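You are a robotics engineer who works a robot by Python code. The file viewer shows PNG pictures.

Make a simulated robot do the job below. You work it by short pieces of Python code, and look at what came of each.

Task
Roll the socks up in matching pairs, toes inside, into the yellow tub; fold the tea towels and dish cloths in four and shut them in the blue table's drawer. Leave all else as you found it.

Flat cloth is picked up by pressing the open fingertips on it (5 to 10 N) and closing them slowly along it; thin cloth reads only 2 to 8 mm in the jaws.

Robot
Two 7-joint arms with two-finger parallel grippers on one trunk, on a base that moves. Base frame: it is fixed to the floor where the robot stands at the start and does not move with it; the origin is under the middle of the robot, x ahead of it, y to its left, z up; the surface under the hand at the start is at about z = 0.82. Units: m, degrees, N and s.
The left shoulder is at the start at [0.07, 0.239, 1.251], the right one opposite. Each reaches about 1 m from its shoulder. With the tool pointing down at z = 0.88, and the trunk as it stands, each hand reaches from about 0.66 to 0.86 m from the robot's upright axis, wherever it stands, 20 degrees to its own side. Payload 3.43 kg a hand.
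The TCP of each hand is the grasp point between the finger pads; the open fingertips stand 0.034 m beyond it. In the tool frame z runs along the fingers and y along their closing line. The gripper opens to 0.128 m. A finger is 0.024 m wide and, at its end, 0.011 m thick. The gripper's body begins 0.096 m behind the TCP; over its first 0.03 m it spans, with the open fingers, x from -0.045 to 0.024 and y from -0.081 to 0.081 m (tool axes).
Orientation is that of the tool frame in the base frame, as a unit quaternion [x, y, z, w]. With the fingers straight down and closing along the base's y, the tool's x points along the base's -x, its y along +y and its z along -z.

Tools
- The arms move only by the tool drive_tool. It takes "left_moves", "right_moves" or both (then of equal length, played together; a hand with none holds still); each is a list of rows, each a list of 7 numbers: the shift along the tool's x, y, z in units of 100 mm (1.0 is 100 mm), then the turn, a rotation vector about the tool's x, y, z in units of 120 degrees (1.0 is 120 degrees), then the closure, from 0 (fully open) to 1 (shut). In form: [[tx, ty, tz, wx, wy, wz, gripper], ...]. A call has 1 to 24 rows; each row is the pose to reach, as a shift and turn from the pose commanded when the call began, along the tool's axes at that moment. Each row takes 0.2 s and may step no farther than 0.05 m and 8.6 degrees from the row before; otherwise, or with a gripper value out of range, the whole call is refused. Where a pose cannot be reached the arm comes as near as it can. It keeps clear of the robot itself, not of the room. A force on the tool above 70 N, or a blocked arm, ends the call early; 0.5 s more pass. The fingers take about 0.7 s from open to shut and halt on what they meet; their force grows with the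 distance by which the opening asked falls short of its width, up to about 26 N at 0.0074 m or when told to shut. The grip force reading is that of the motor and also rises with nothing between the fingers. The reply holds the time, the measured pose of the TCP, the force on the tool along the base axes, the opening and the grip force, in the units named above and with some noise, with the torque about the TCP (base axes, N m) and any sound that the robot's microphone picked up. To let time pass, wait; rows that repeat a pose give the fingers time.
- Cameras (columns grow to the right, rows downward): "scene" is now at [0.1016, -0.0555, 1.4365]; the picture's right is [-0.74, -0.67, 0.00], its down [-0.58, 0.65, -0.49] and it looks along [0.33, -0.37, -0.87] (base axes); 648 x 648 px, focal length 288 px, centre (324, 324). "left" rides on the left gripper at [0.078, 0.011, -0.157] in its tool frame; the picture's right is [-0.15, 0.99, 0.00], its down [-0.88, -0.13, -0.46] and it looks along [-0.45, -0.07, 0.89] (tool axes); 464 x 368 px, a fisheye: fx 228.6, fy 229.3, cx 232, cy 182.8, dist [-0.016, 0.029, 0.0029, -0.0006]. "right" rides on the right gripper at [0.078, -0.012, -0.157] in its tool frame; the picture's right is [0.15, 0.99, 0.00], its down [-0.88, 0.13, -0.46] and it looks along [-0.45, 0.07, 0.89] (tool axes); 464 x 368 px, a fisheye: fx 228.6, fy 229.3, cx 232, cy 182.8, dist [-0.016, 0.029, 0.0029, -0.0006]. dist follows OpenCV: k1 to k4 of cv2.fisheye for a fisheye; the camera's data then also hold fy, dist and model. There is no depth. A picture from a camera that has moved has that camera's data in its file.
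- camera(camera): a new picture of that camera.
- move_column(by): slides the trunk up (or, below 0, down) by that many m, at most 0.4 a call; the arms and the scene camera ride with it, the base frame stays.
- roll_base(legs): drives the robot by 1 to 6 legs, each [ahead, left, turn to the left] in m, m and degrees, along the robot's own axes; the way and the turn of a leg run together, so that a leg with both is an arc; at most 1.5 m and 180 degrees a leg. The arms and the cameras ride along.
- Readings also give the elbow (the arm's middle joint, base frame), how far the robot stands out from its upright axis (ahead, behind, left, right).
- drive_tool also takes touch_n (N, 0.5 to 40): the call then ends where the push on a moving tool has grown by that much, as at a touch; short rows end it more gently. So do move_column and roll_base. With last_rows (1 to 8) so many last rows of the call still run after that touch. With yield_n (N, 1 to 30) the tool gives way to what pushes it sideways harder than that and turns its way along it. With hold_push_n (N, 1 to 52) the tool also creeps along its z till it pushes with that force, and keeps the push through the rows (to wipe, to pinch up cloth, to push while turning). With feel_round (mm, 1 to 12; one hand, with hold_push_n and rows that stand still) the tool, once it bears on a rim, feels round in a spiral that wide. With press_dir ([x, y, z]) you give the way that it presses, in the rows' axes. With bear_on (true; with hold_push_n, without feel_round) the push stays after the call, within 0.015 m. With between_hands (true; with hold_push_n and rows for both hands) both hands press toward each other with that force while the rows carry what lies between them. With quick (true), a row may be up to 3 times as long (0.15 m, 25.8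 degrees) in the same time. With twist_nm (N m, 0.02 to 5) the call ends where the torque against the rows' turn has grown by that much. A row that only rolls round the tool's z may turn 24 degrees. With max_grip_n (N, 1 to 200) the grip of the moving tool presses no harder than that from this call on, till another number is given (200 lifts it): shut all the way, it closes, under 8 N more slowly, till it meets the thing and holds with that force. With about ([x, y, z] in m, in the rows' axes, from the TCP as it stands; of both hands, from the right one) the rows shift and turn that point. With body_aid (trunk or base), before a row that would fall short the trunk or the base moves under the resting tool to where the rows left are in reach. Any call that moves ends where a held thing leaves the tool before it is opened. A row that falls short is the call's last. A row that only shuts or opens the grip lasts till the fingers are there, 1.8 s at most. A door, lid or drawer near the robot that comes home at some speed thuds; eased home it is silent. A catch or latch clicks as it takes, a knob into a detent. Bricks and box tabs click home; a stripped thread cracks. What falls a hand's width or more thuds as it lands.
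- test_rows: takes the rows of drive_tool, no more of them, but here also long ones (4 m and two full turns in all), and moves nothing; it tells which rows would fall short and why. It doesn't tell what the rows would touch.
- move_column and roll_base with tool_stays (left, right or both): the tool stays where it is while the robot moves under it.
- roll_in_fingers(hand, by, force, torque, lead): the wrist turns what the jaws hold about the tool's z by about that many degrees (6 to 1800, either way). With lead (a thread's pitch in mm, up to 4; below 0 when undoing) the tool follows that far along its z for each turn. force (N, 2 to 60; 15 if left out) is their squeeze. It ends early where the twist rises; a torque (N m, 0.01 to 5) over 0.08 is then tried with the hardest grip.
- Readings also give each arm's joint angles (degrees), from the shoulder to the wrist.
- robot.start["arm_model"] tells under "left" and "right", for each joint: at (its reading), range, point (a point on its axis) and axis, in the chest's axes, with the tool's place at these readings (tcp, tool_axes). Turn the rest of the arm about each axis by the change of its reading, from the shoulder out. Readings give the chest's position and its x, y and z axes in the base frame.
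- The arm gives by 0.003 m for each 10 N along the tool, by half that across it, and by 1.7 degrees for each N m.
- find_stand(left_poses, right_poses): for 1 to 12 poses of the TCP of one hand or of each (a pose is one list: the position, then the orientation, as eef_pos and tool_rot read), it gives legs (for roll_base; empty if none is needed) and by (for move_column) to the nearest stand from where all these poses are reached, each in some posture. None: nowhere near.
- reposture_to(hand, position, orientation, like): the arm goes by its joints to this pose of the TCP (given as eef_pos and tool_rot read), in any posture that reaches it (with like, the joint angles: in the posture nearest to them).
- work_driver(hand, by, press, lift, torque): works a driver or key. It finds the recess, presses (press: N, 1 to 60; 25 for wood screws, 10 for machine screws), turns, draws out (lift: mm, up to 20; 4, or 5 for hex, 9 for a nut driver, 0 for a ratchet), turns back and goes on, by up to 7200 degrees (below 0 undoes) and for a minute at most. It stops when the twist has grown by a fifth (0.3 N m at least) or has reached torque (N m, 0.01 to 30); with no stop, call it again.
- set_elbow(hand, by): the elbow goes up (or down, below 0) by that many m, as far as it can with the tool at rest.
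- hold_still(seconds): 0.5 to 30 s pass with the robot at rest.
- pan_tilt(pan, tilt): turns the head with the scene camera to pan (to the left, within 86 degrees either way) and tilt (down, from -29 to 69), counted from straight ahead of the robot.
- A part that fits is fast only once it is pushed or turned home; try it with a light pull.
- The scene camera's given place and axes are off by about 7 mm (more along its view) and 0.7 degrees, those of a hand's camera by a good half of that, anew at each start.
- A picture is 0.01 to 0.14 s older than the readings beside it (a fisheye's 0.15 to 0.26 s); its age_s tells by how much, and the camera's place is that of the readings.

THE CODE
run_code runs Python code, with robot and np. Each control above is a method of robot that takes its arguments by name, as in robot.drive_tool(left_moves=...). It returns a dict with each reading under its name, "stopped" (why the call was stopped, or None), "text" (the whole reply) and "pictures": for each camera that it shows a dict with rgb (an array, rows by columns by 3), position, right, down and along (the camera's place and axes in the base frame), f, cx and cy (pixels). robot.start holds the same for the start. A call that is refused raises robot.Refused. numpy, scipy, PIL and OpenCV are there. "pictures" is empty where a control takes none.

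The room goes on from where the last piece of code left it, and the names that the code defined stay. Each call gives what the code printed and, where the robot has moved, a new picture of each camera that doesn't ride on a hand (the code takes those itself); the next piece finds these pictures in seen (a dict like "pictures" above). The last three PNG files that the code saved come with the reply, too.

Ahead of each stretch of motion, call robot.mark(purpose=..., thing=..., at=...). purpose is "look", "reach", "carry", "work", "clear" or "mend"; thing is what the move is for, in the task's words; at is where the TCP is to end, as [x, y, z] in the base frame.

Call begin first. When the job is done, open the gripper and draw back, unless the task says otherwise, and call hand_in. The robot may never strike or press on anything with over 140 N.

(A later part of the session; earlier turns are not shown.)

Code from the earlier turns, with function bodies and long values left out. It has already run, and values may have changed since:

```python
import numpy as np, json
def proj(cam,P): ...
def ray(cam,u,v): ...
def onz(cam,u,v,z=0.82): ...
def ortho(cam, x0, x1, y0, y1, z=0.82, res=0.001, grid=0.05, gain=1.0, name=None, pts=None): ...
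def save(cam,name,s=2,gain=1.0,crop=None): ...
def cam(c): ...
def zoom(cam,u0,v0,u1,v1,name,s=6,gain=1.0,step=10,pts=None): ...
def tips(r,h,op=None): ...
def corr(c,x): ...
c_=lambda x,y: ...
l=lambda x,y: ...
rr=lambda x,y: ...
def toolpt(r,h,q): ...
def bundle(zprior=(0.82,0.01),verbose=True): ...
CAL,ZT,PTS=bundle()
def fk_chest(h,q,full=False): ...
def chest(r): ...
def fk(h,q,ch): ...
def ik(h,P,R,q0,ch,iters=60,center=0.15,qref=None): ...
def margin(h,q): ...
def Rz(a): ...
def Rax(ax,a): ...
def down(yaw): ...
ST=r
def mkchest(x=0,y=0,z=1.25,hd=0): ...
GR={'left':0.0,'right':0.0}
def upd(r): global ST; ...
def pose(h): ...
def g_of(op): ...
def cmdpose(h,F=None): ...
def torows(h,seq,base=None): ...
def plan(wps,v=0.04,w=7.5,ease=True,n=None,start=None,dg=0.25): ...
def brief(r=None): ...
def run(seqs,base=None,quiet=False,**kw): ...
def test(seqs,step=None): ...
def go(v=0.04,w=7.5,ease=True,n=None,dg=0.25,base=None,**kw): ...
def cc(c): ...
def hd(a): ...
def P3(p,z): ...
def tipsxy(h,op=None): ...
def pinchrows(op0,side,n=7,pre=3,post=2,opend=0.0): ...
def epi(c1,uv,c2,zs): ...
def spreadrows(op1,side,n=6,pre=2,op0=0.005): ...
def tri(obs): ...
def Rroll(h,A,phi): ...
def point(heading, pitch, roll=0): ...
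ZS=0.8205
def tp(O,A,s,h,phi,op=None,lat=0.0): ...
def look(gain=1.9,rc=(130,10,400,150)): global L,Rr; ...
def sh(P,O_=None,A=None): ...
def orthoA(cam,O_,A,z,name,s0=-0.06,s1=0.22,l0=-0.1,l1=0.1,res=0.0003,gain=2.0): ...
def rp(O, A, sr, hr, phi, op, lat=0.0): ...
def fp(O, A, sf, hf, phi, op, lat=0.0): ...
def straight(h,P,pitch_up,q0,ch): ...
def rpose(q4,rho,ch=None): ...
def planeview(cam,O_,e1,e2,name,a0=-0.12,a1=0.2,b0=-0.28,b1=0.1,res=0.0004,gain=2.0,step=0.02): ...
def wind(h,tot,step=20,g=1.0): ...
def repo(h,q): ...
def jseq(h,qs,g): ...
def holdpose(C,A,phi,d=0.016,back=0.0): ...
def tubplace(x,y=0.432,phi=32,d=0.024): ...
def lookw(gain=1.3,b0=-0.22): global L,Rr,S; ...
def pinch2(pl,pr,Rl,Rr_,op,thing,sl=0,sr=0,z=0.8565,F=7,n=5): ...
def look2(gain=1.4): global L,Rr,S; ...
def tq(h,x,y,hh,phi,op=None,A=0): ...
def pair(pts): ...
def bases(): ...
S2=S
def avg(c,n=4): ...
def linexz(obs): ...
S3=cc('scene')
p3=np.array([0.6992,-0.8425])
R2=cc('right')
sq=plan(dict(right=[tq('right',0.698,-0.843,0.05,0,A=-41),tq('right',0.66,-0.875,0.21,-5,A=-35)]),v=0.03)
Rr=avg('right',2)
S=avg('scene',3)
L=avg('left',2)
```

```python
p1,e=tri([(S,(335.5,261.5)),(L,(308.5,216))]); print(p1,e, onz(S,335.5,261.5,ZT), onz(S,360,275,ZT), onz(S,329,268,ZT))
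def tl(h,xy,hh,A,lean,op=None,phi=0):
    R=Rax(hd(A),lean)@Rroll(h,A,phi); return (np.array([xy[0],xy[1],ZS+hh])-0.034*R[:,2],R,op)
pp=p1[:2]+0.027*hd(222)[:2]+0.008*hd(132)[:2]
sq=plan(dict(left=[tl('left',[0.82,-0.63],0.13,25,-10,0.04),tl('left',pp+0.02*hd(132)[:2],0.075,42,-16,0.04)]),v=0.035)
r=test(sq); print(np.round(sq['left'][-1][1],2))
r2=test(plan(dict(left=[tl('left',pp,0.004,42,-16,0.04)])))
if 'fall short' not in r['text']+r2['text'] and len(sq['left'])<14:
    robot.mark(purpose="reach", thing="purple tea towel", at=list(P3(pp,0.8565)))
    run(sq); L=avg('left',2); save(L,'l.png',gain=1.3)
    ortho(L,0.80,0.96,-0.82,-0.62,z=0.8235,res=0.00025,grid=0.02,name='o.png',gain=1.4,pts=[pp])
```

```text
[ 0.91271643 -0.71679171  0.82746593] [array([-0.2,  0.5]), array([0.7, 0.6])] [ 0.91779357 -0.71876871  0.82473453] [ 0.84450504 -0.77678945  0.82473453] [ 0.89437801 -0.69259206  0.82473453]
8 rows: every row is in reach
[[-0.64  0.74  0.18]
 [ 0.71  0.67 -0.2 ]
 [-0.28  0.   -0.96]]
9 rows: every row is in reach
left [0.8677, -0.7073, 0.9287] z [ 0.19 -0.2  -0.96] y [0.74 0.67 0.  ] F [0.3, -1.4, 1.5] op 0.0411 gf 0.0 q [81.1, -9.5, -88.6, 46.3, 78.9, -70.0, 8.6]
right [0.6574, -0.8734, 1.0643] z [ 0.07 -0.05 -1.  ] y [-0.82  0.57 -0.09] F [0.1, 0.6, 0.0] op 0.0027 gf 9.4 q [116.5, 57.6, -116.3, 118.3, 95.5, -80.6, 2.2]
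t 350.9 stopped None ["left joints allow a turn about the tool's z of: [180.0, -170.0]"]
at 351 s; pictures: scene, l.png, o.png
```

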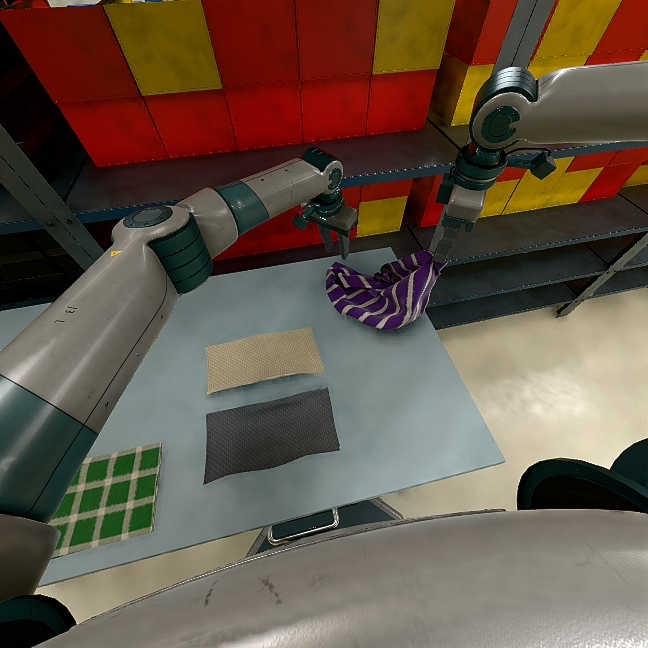

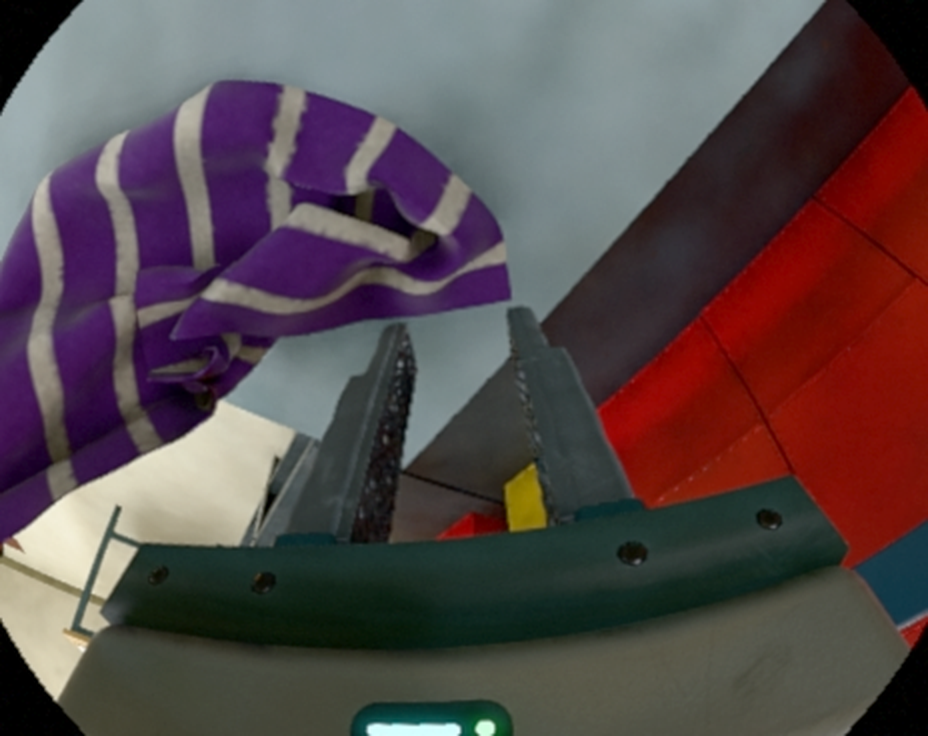

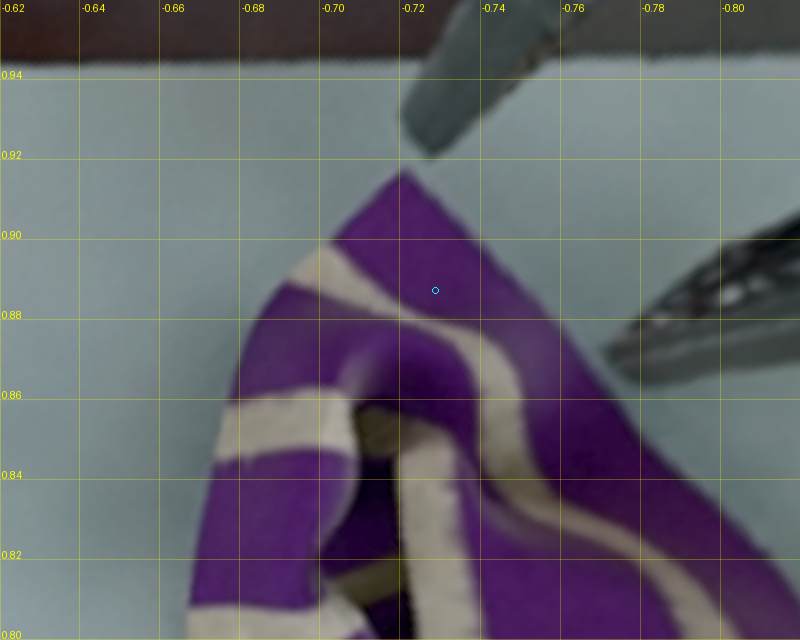

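```python
L2=L; S=avg('scene',4)
zoom(L2,45,110,175,230,'z.png',s=9,gain=1.7,step=10)
zoom(S,350,255,420,315,'z1.png',s=15,gain=2.0,step=10)
for uv in [(85.5,169),(101,148),(74.5,188)]:
    d=ray(L2,*uv); d=np.asarray(d[1] if isinstance(d,tuple) else d); o=np.asarray(L2['position'])
    print(uv,[(np.round(o+d*t,3).tolist(),np.round(proj(S,o+d*t),1).tolist()) for t in (0.2,0.23,0.26,0.29)])
```

```text
(85.5, 169) [([0.76, -0.759, 0.92], [365.9, 273.1]), ([0.754, -0.781, 0.901], [373.8, 278.7]), ([0.748, -0.803, 0.881], [381.5, 284.1]), ([0.742, -0.825, 0.861], [388.8, 289.2])]
(101, 148) [([0.765, -0.745, 0.904], [359.5, 276.9]), ([0.76, -0.765, 0.883], [366.5, 282.8]), ([0.755, -0.785, 0.861], [373.1, 288.5]), ([0.75, -0.805, 0.839], [379.5, 293.9])]
(74.5, 188) [([0.757, -0.77, 0.934], [370.9, 269.1]), ([0.751, -0.794, 0.917], [379.7, 274.3]), ([0.744, -0.817, 0.9], [388.1, 279.3]), ([0.738, -0.841, 0.882], [396.2, 284.1])]
at 351 s; pictures: z.png, z1.png
```

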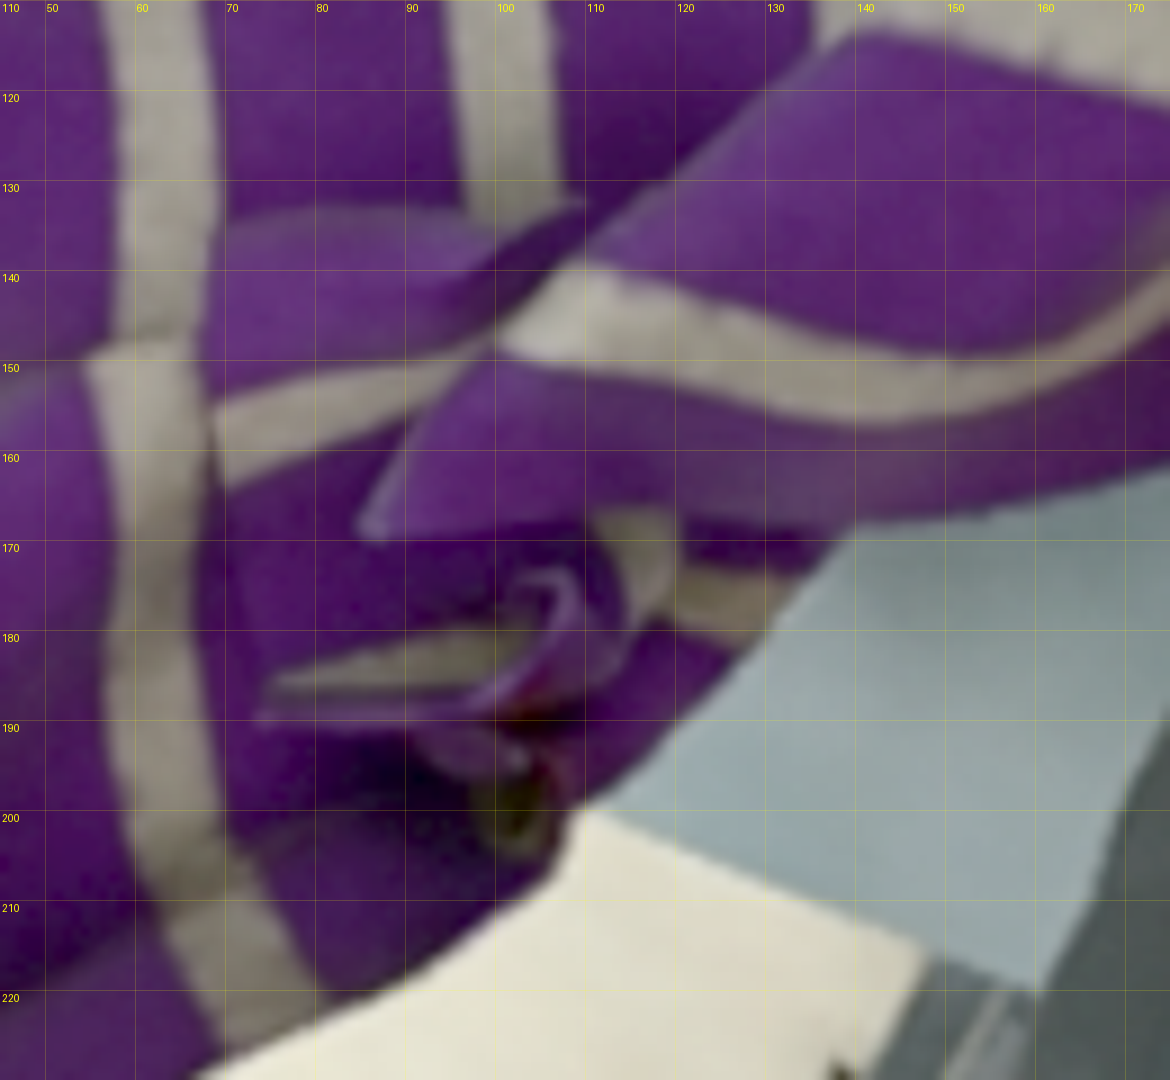

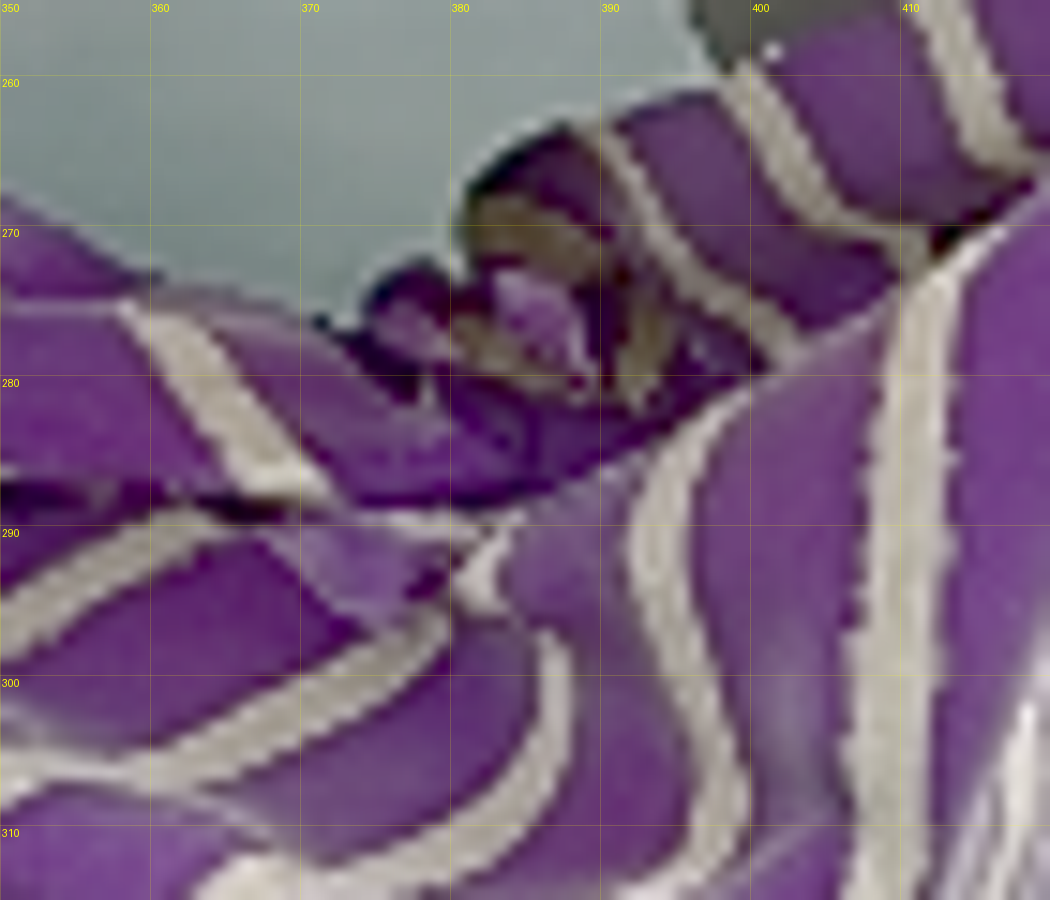

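```python
pp=np.array([0.8912,-0.7324])
robot.mark(purpose="reach", thing="purple tea towel", at=list(P3(pp,0.8565)))
r=run(plan(dict(left=[tl('left',pp,0.035,41,-15,0.04),tl('left',pp,0.007,41,-14,0.04)]),v=0.022),quiet=True)
print(r['stopped'],r['left_ft_force'])
if not r['stopped']:
    robot.mark(purpose="work", thing="purple tea towel", at=list(P3(pp,0.8565)))
    r=upd(robot.drive_tool(hold_push_n=7,left_moves=pinchrows(0.04,0,n=5,pre=4))); GR['left']=1.; brief()
L=cc('left'); save(L,'l.png',gain=1.3)
```

```text
None [-0.2, -2.2, 1.4]
left [0.8866, -0.7272, 0.8794] z [ 0.17 -0.2  -0.96] y [ 0.76  0.65 -0.  ] F [0.3, -2.5, 1.6] op 0.0411 gf 0.2 q [77.1, -22.1, -86.0, 17.8, 80.4, -65.8, -9.3]
right [0.6574, -0.8739, 1.0641] z [ 0.07 -0.05 -1.  ] y [-0.82  0.57 -0.08] F [-0.2, 0.6, 1.0] op 0.0027 gf 9.2 q [116.5, 57.6, -116.3, 118.3, 95.5, -80.6, 2.2]
t 354.0 stopped None ['left_mean force: [0.5, -2.18, 1.48]', 'left hand out of reach, approached as far as the arm can: row 4 (row 4: joint 2 at its end (1 is at the shoulder); short by 0.0 m and 0.0 degrees)', 'right_mean force: [-0.27, 0.64, 0.77]', "left joints allow a turn about the tool's z of: [150.0, -180.0]"]
at 354 s; pictures: scene, l.png
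```

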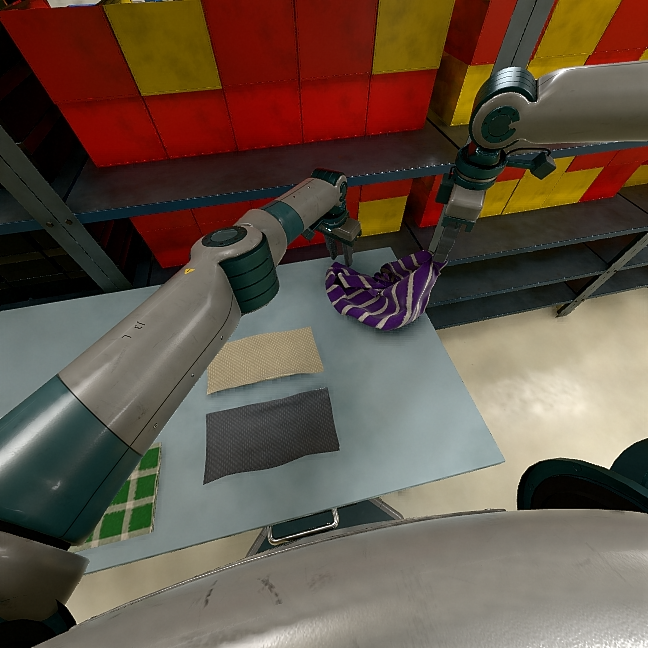

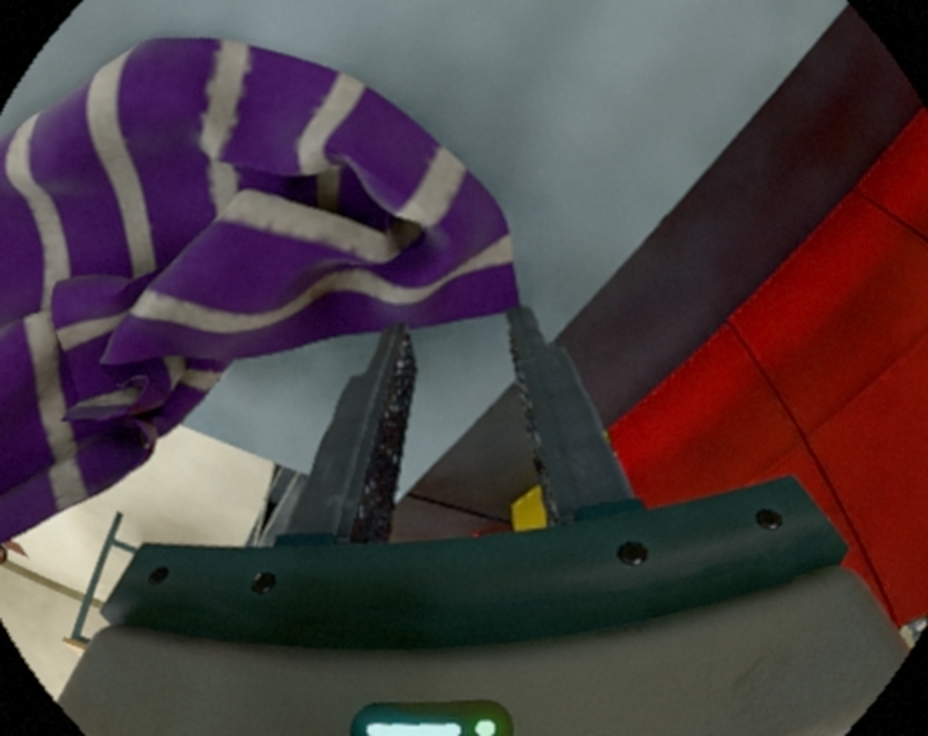

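```python
GR['left']=g_of(0.04)
robot.mark(purpose="reach", thing="purple tea towel", at=list(P3(pp,0.8565)))
r=upd(robot.roll_base(legs=[[0.05,-0.015,0]],tool_stays='both')); brief(); print(r['chest position'])
sq=plan(dict(left=[tl('left',pp,0.007,41,-14,0.04)]),v=0.015)
r=test(sq); r2=test(plan(dict(left=[tl('left',pp,-0.004,41,-14,0.04)]),v=0.015))
if 'fall short' not in r['text']+r2['text']:
    r=run(sq,quiet=True); print(r['stopped'],r['left_ft_force'],r['left_eef_pos'])
    robot.mark(purpose="work", thing="purple tea towel", at=list(P3(pp,0.8565)))
    r=upd(robot.drive_tool(hold_push_n=7,left_moves=pinchrows(0.04,0,n=5,pre=4))); GR['left']=1.; brief()
L=cc('left'); save(L,'l.png',gain=1.3)
```

```text
left [0.8852, -0.7272, 0.8798] z [ 0.18 -0.2  -0.96] y [0.75 0.66 0.  ] F [1.1, -2.2, 1.0] op 0.0411 gf 0.0 q [78.6, -7.8, -94.1, 52.8, 78.7, -65.9, 13.8]
right [0.6569, -0.8741, 1.0642] z [ 0.07 -0.05 -1.  ] y [-0.82  0.57 -0.09] F [-0.5, -0.7, 1.3] op 0.0027 gf 9.1 q [118.4, 59.8, -116.7, 127.9, 94.8, -81.0, 9.5]
t 356.6 stopped None []
[0.1772, -0.5505, 1.2515]
3 rows: every row is in reach
4 rows: every row is in reach
None [1.2, -2.3, 1.3] [0.8856, -0.7255, 0.8601]
left [0.887, -0.7277, 0.8574] z [ 0.16 -0.18 -0.97] y [0.76 0.65 0.01] F [1.1, -1.7, 7.4] op 0.0066 gf 2.7 q [76.6, -10.0, -94.1, 47.5, 78.4, -66.0, 10.6]
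right [0.6569, -0.874, 1.0642] z [ 0.07 -0.05 -1.  ] y [-0.82  0.57 -0.09] F [0.1, -0.6, 1.0] op 0.0027 gf 9.5 q [118.4, 59.8, -116.8, 127.7, 94.9, -81.0, 9.4]
t 366.2 stopped None ['left_mean force: [1.18, -1.67, 7.26]', 'right_mean force: [-0.14, -0.66, 0.95]', "left joints allow a turn about the tool's z of: [180.0, -160.0]"]
at 366 s; pictures: scene, l.png
```

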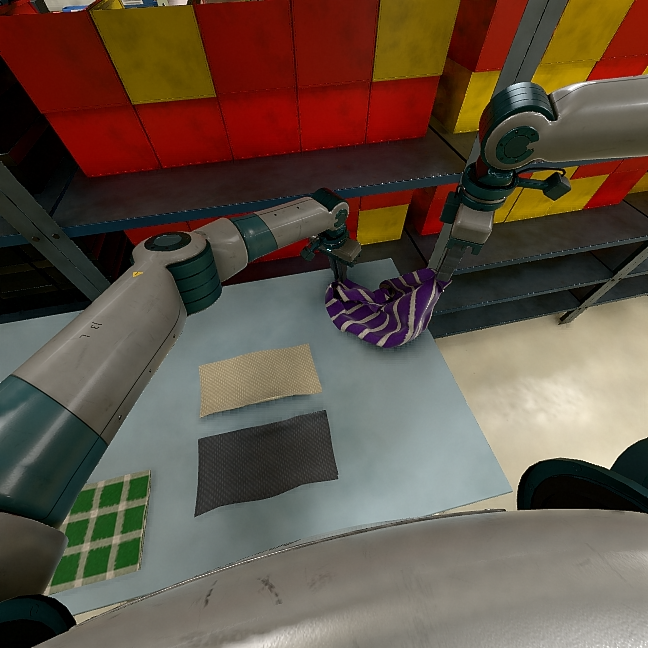

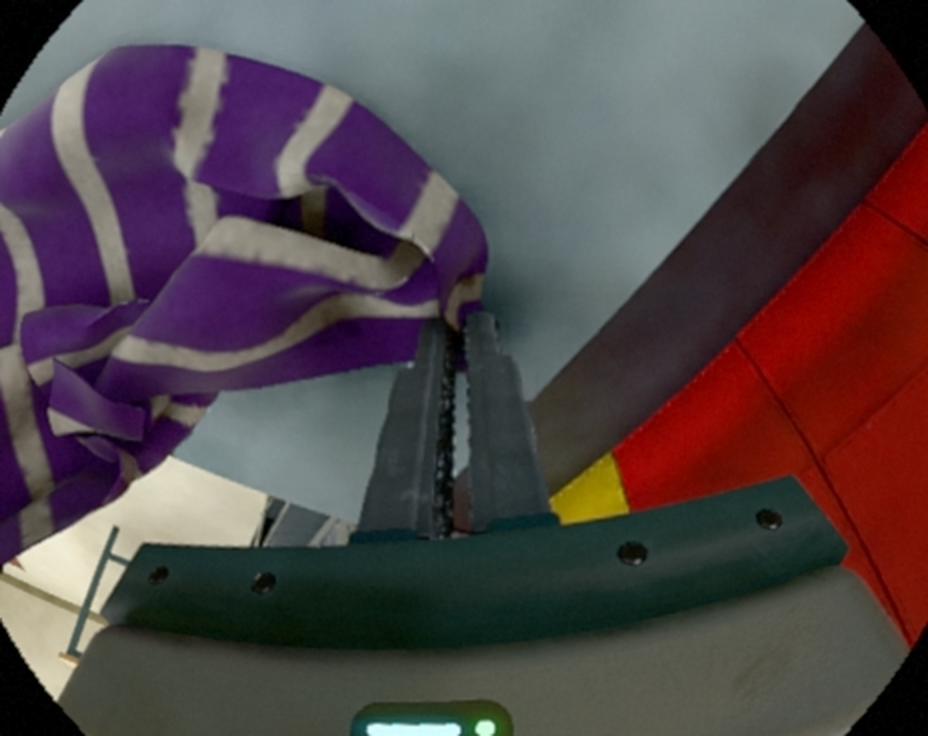

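```python
r=robot.camera(camera='left'); print({k:r[k] for k in r if 'open' in k or 'grasp' in k or 'time' in k}); print(ST['text'])
L=avg('left',3); zoom(L,190,120,270,210,'z.png',s=11,gain=1.7,step=10)
```

```text
{}
time_s: 366.2
left_eef_pos: [0.887, -0.7277, 0.8574]
left_tool_rot: [0.413, 0.903, -0.048, 0.112]
left_ft_force: [1.1, -1.7, 7.4]
left_mean force: [1.18, -1.67, 7.26]
left_wrist_torque: [0.42, 0.21, 0.03]
left_opening: 0.0066
left_grasp_force: 2.7
left_joint angles: [76.6, -10.0, -94.1, 47.5, 78.4, -66.0, 10.6]
left_elbow: [0.6471, -0.417, 1.153]
right_eef_pos: [0.6569, -0.874, 1.0642]
right_tool_rot: [-0.461, 0.886, -0.038, 0.02]
right_ft_force: [0.1, -0.6, 1.0]
right_mean force: [-0.14, -0.66, 0.95]
right_wrist_torque: [0.11, 0.05, -0.01]
right_opening: 0.0027
right_grasp_force: 9.5
right_joint angles: [118.4, 59.8, -116.8, 127.7, 94.9, -81.0, 9.4]
right_elbow: [0.459, -1.144, 1.353]
left joints allow a turn about the tool's z of: [180.0, -160.0]
trunk travel left (down, up): [-0.732, 0.208]
robot x, y, heading: [0.1698, -0.5502, 0.1]
stands out: [0.76, 0.3, 0.31, 0.68]
chest position: [0.1765, -0.5502, 1.2515]
chest axes: [[1.0, -0.0031, -0.0036], [0.0031, 1.0, 0.0019], [0.0036, -0.0019, 1.0]]
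head pan, tilt: [-12.0, 55.0]
at 366 s; pictures: z.png
```

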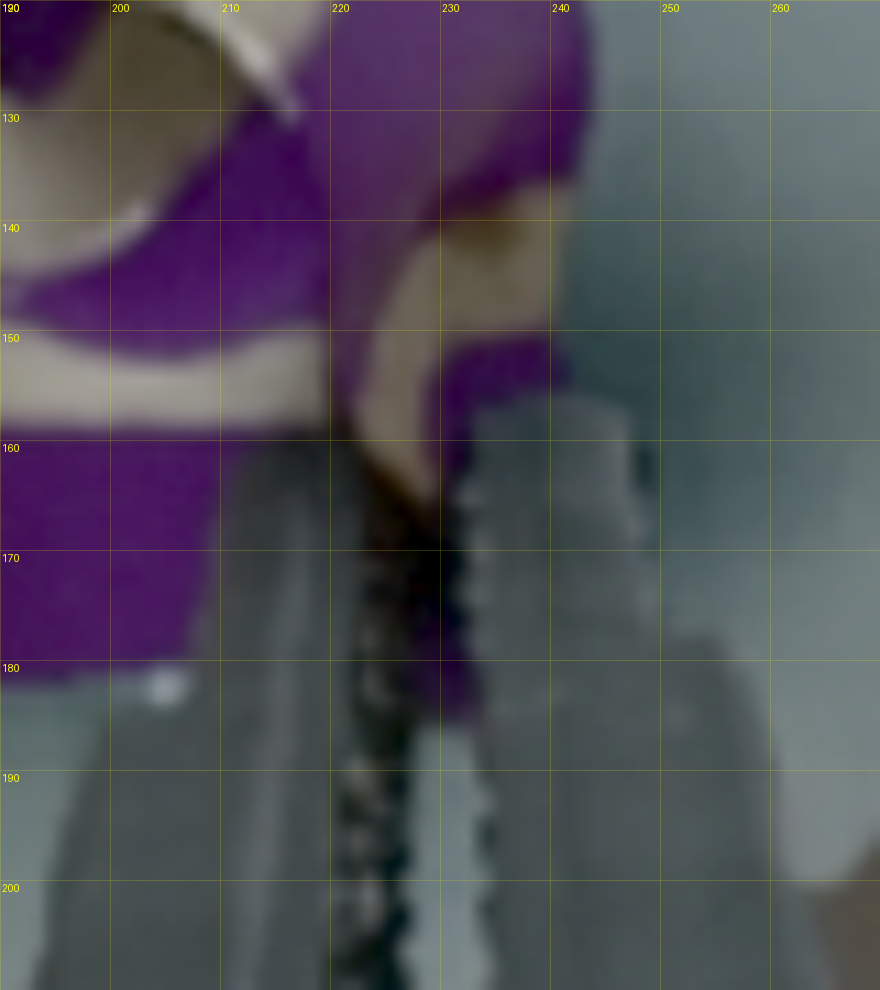

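```python
r=upd(robot.drive_tool(left_moves=[[0,0,0,0,0,0,1.0],[0,0,0,0,0,0,1.0],[0,0,-0.01,0,0,0,1.0]])); brief()
L=avg('left',2); zoom(L,190,120,270,210,'z.png',s=8,gain=1.7,step=10)
```

```text
left [0.887, -0.7277, 0.8574] z [ 0.16 -0.18 -0.97] y [0.76 0.65 0.01] F [1.3, -1.8, 7.3] op 0.0066 gf 2.5 q [76.6, -10.0, -94.1, 47.5, 78.4, -65.9, 10.6]
right [0.6569, -0.8739, 1.0642] z [ 0.07 -0.05 -1.  ] y [-0.82  0.57 -0.09] F [-0.1, -0.8, 1.0] op 0.0027 gf 9.2 q [118.4, 59.8, -116.8, 127.7, 94.9, -81.0, 9.4]
t 366.9 stopped None ["left joints allow a turn about the tool's z of: [180.0, -160.0]"]
at 367 s; pictures: scene, z.png
```

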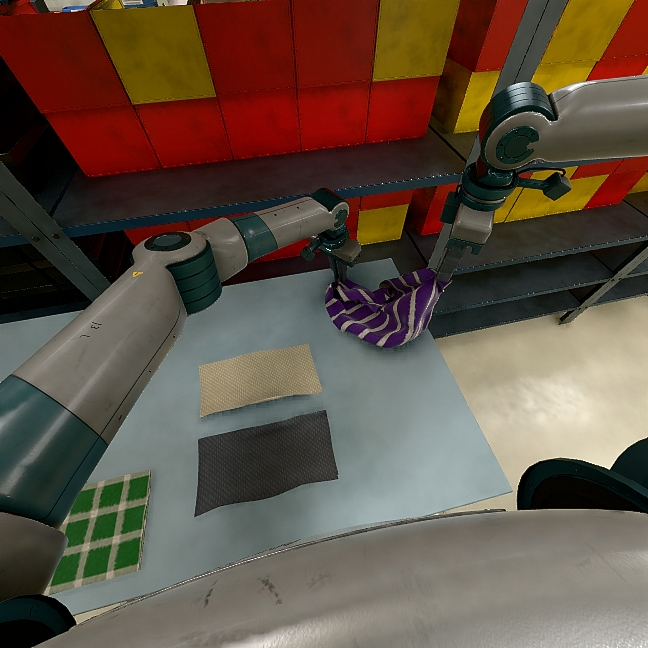

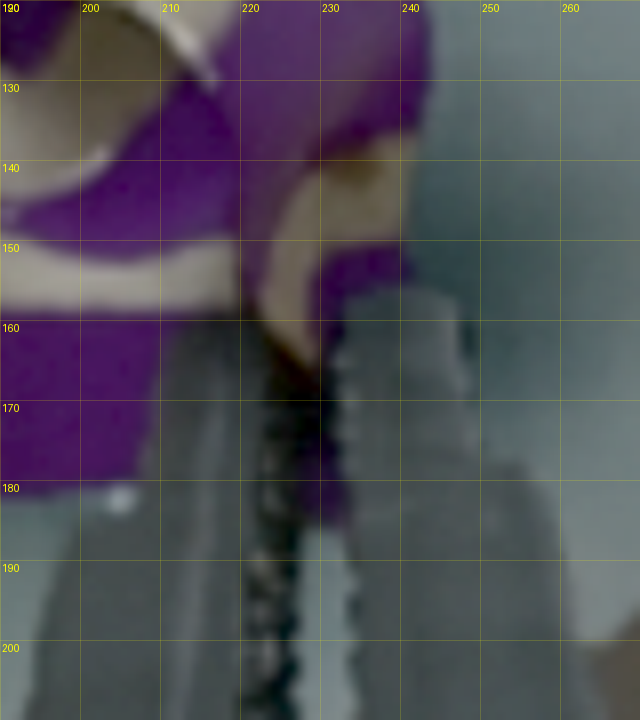

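```python
r=upd(robot.drive_tool(left_moves=[[0,0,-0.025,0,0,0,1.0],[0,0,-0.04,0,0,0,1.0],[0,0,-0.055,0,0,0,1.0],[0,0,-0.07,0,0,0,1.0]])); brief()
L=avg('left',2); zoom(L,190,120,270,210,'z.png',s=8,gain=1.7,step=10)
```

```text
left [0.8855, -0.7257, 0.8611] z [ 0.16 -0.18 -0.97] y [ 0.76  0.66 -0.  ] F [0.9, -1.9, 0.9] op 0.0024 gf 24.0 q [76.9, -9.2, -93.9, 49.2, 78.3, -66.3, 11.4]
right [0.6572, -0.8742, 1.0642] z [ 0.07 -0.05 -1.  ] y [-0.82  0.57 -0.09] F [-0.3, -0.1, 1.0] op 0.0027 gf 9.3 q [118.4, 59.8, -116.7, 127.8, 94.9, -81.0, 9.5]
t 368.1 stopped None ["left joints allow a turn about the tool's z of: [180.0, -160.0]"]
at 368 s; pictures: scene, z.png
```

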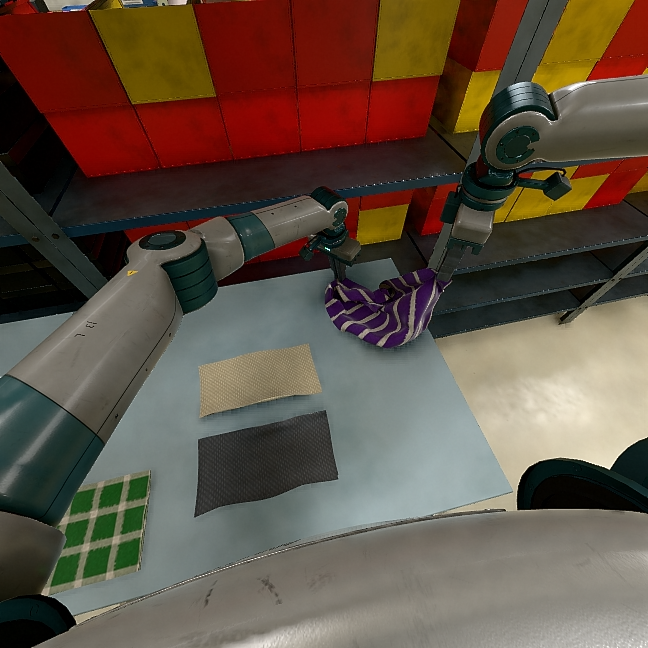

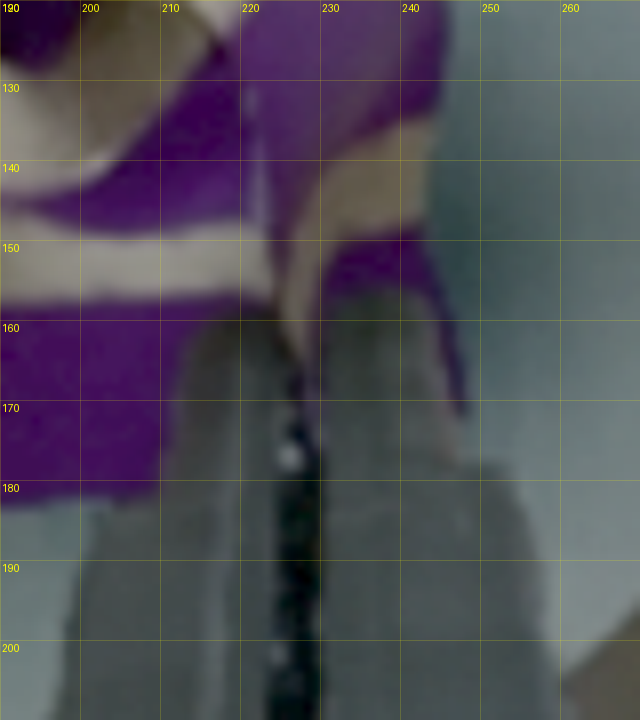

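```python
def tw(h,x,y,hh,phi,A=0,op=None):
    # yaw A, then lean phi about the base's y (phi>0: wrist forward)
    R=Rax(hd(90),phi)@Rroll(h,A,0); return (np.array([x,y,ZS+hh])-0.034*R[:,2],R,op)
sq=plan(dict(left=[tl('left',[0.878,-0.72],0.06,42,-14),tl('left',[0.82,-0.66],0.25,58,-12),tw('left',0.745,-0.52,0.37,-12,A=78),tw('left',0.69,-0.335,0.39,-12,A=90)],
             right=[tq('right',0.66,-0.876,0.245,-5,A=-34),tq('right',0.665,-0.89,0.33,-8,A=-25),tq('right',0.68,-0.87,0.38,-12,A=-10),tq('right',0.69,-0.775,0.39,-12,A=0)]),v=0.035)
r=test(sq)
if 'fall short' not in r['text'] and len(sq['left'])<26:
    robot.mark(purpose="work", thing="purple tea towel", at=[float(a) for a in sq['left'][-1][0]])
    run(sq); look2(1.3); save(S,'s.png')
```

```text
20 rows: every row is in reach
left [0.6841, -0.3351, 1.2446] z [ 0.2  -0.   -0.98] y [-0.  1. -0.] F [1.1, -2.6, 0.4] op 0.0024 gf 24.0 q [113.5, 46.0, -81.3, 119.4, 105.6, -100.7, 75.9]
right [0.6831, -0.7737, 1.2431] z [ 0.21  0.   -0.98] y [-0.98  0.   -0.21] F [-0.5, 0.0, 1.3] op 0.0027 gf 9.2 q [129.4, 47.1, -102.3, 119.7, 109.8, -87.8, -19.9]
t 373.4 stopped None ["left joints allow a turn about the tool's z of: [250.0, -100.0]", "right joints allow a turn about the tool's z of: [210.0, -150.0]"]
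at 375 s; pictures: scene, l.png, r.png, s.png
```

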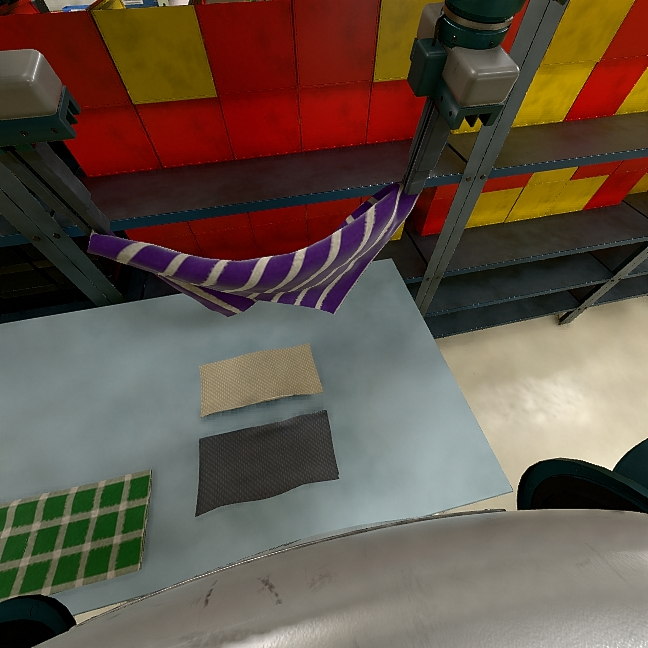

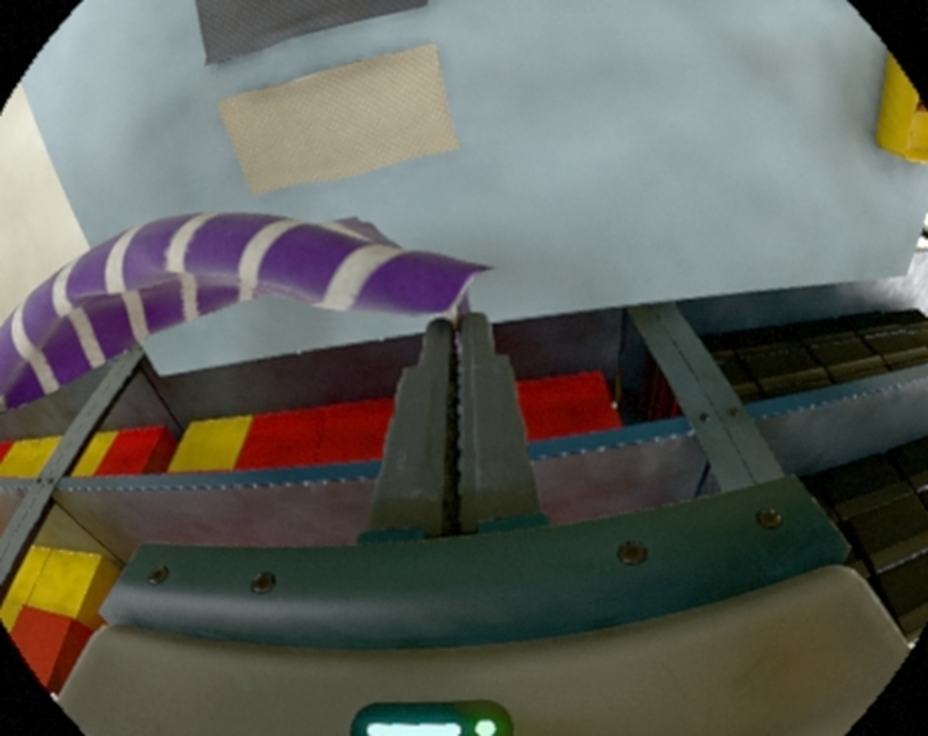

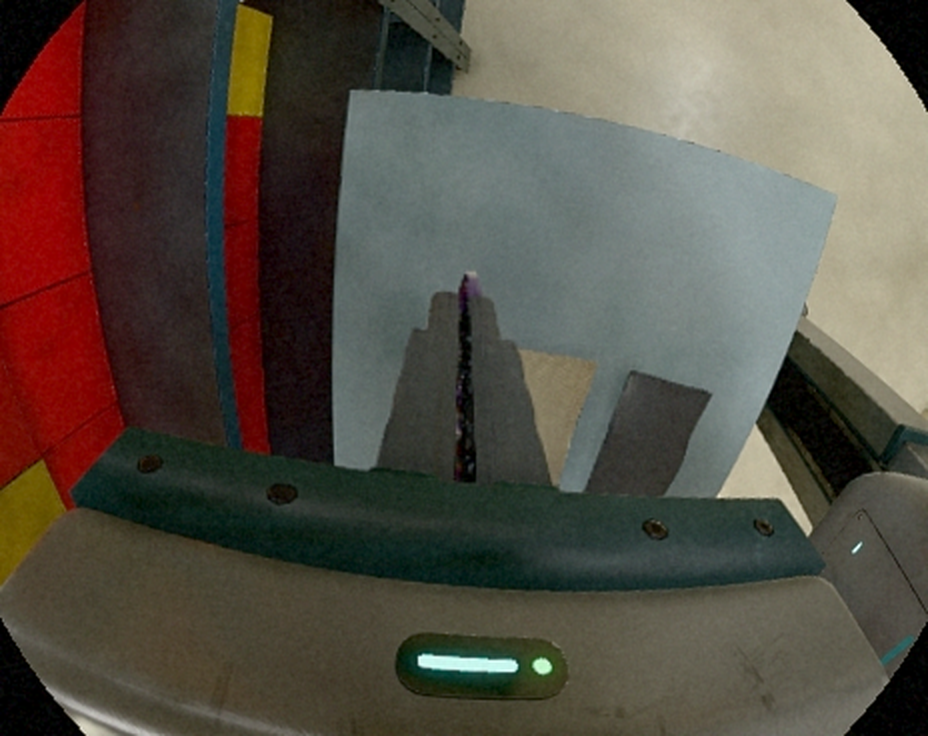

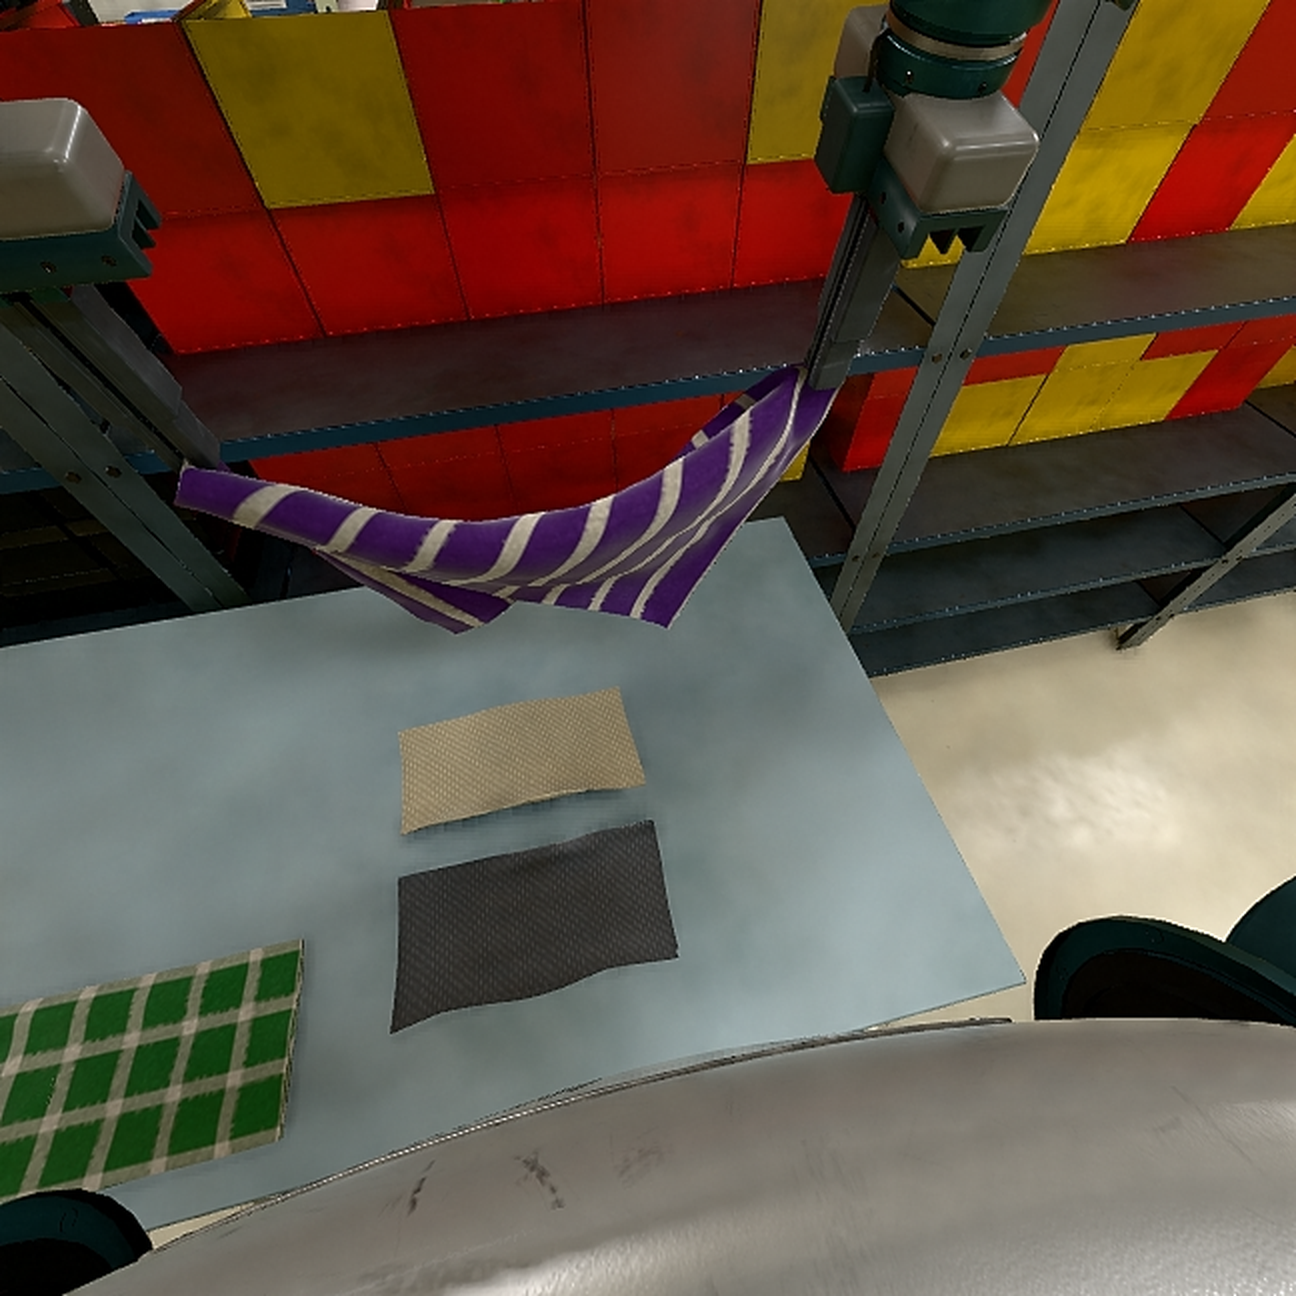

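```python
robot.mark(purpose="carry", thing="purple tea towel", at=[0.615,0.205,1.244])
r=upd(robot.roll_base(legs=[[-0.07,0.54,0]])); brief(); print(r['robot x, y, heading'])
YL,YR=0.222,-0.252
pts=[(0.76,0.35,-20),(0.865,0.285,-25),(0.85,0.22,-25),(0.745,0.125,-28),(0.60,0.05,-30)]
sq=plan(dict(left=[tw('left',x,YL,hh,ph*0.8,A=90) for x,hh,ph in pts],right=[tq('right',x,YR,hh,ph) for x,hh,ph in pts]),v=0.035)
r=test(sq)
if 'fall short' not in r['text'] and len(sq['left'])<26:
    robot.mark(purpose="work", thing="purple tea towel", at=[float(a) for a in sq['left'][-1][0]])
    run(sq)
look2(1.2); ortho(S,0.30,0.96,-0.35,0.35,res=0.0007,name='o.png',gain=1.3)
```

```text
left [0.6177, 0.1999, 1.2447] z [ 0.2  -0.   -0.98] y [0. 1. 0.] F [1.4, -2.5, 0.4] op 0.0024 gf 24.2 q [113.5, 46.0, -81.3, 119.4, 105.5, -100.7, 75.9]
right [0.6143, -0.2385, 1.2433] z [ 0.2  -0.   -0.98] y [-0.98  0.01 -0.2 ] F [-0.3, 1.1, 0.9] op 0.0027 gf 8.9 q [129.4, 46.9, -102.4, 119.5, 110.0, -88.1, -19.9]
t 378.3 stopped None []
[0.1042, -0.0063, -0.5]
20 rows: every row is in reach
left [0.5861, 0.2235, 0.9014] z [ 0.4  -0.   -0.92] y [ 0.  1. -0.] F [1.0, -2.9, 0.5] op 0.0024 gf 24.1 q [75.8, 53.8, -100.8, 139.2, 43.4, -82.0, 91.6]
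right [0.583, -0.2524, 0.8998] z [ 0.5  -0.   -0.87] y [-0.87  0.   -0.5 ] F [-0.3, 2.9, 1.1] op 0.0027 gf 9.2 q [88.4, 51.4, -121.1, 141.7, 32.0, -76.3, 13.5]
t 384.3 stopped None ["left joints allow a turn about the tool's z of: [290.0, -120.0]", "right joints allow a turn about the tool's z of: [230.0, -200.0]"]
at 384 s; pictures: scene, l.png, r.png, o.png
```

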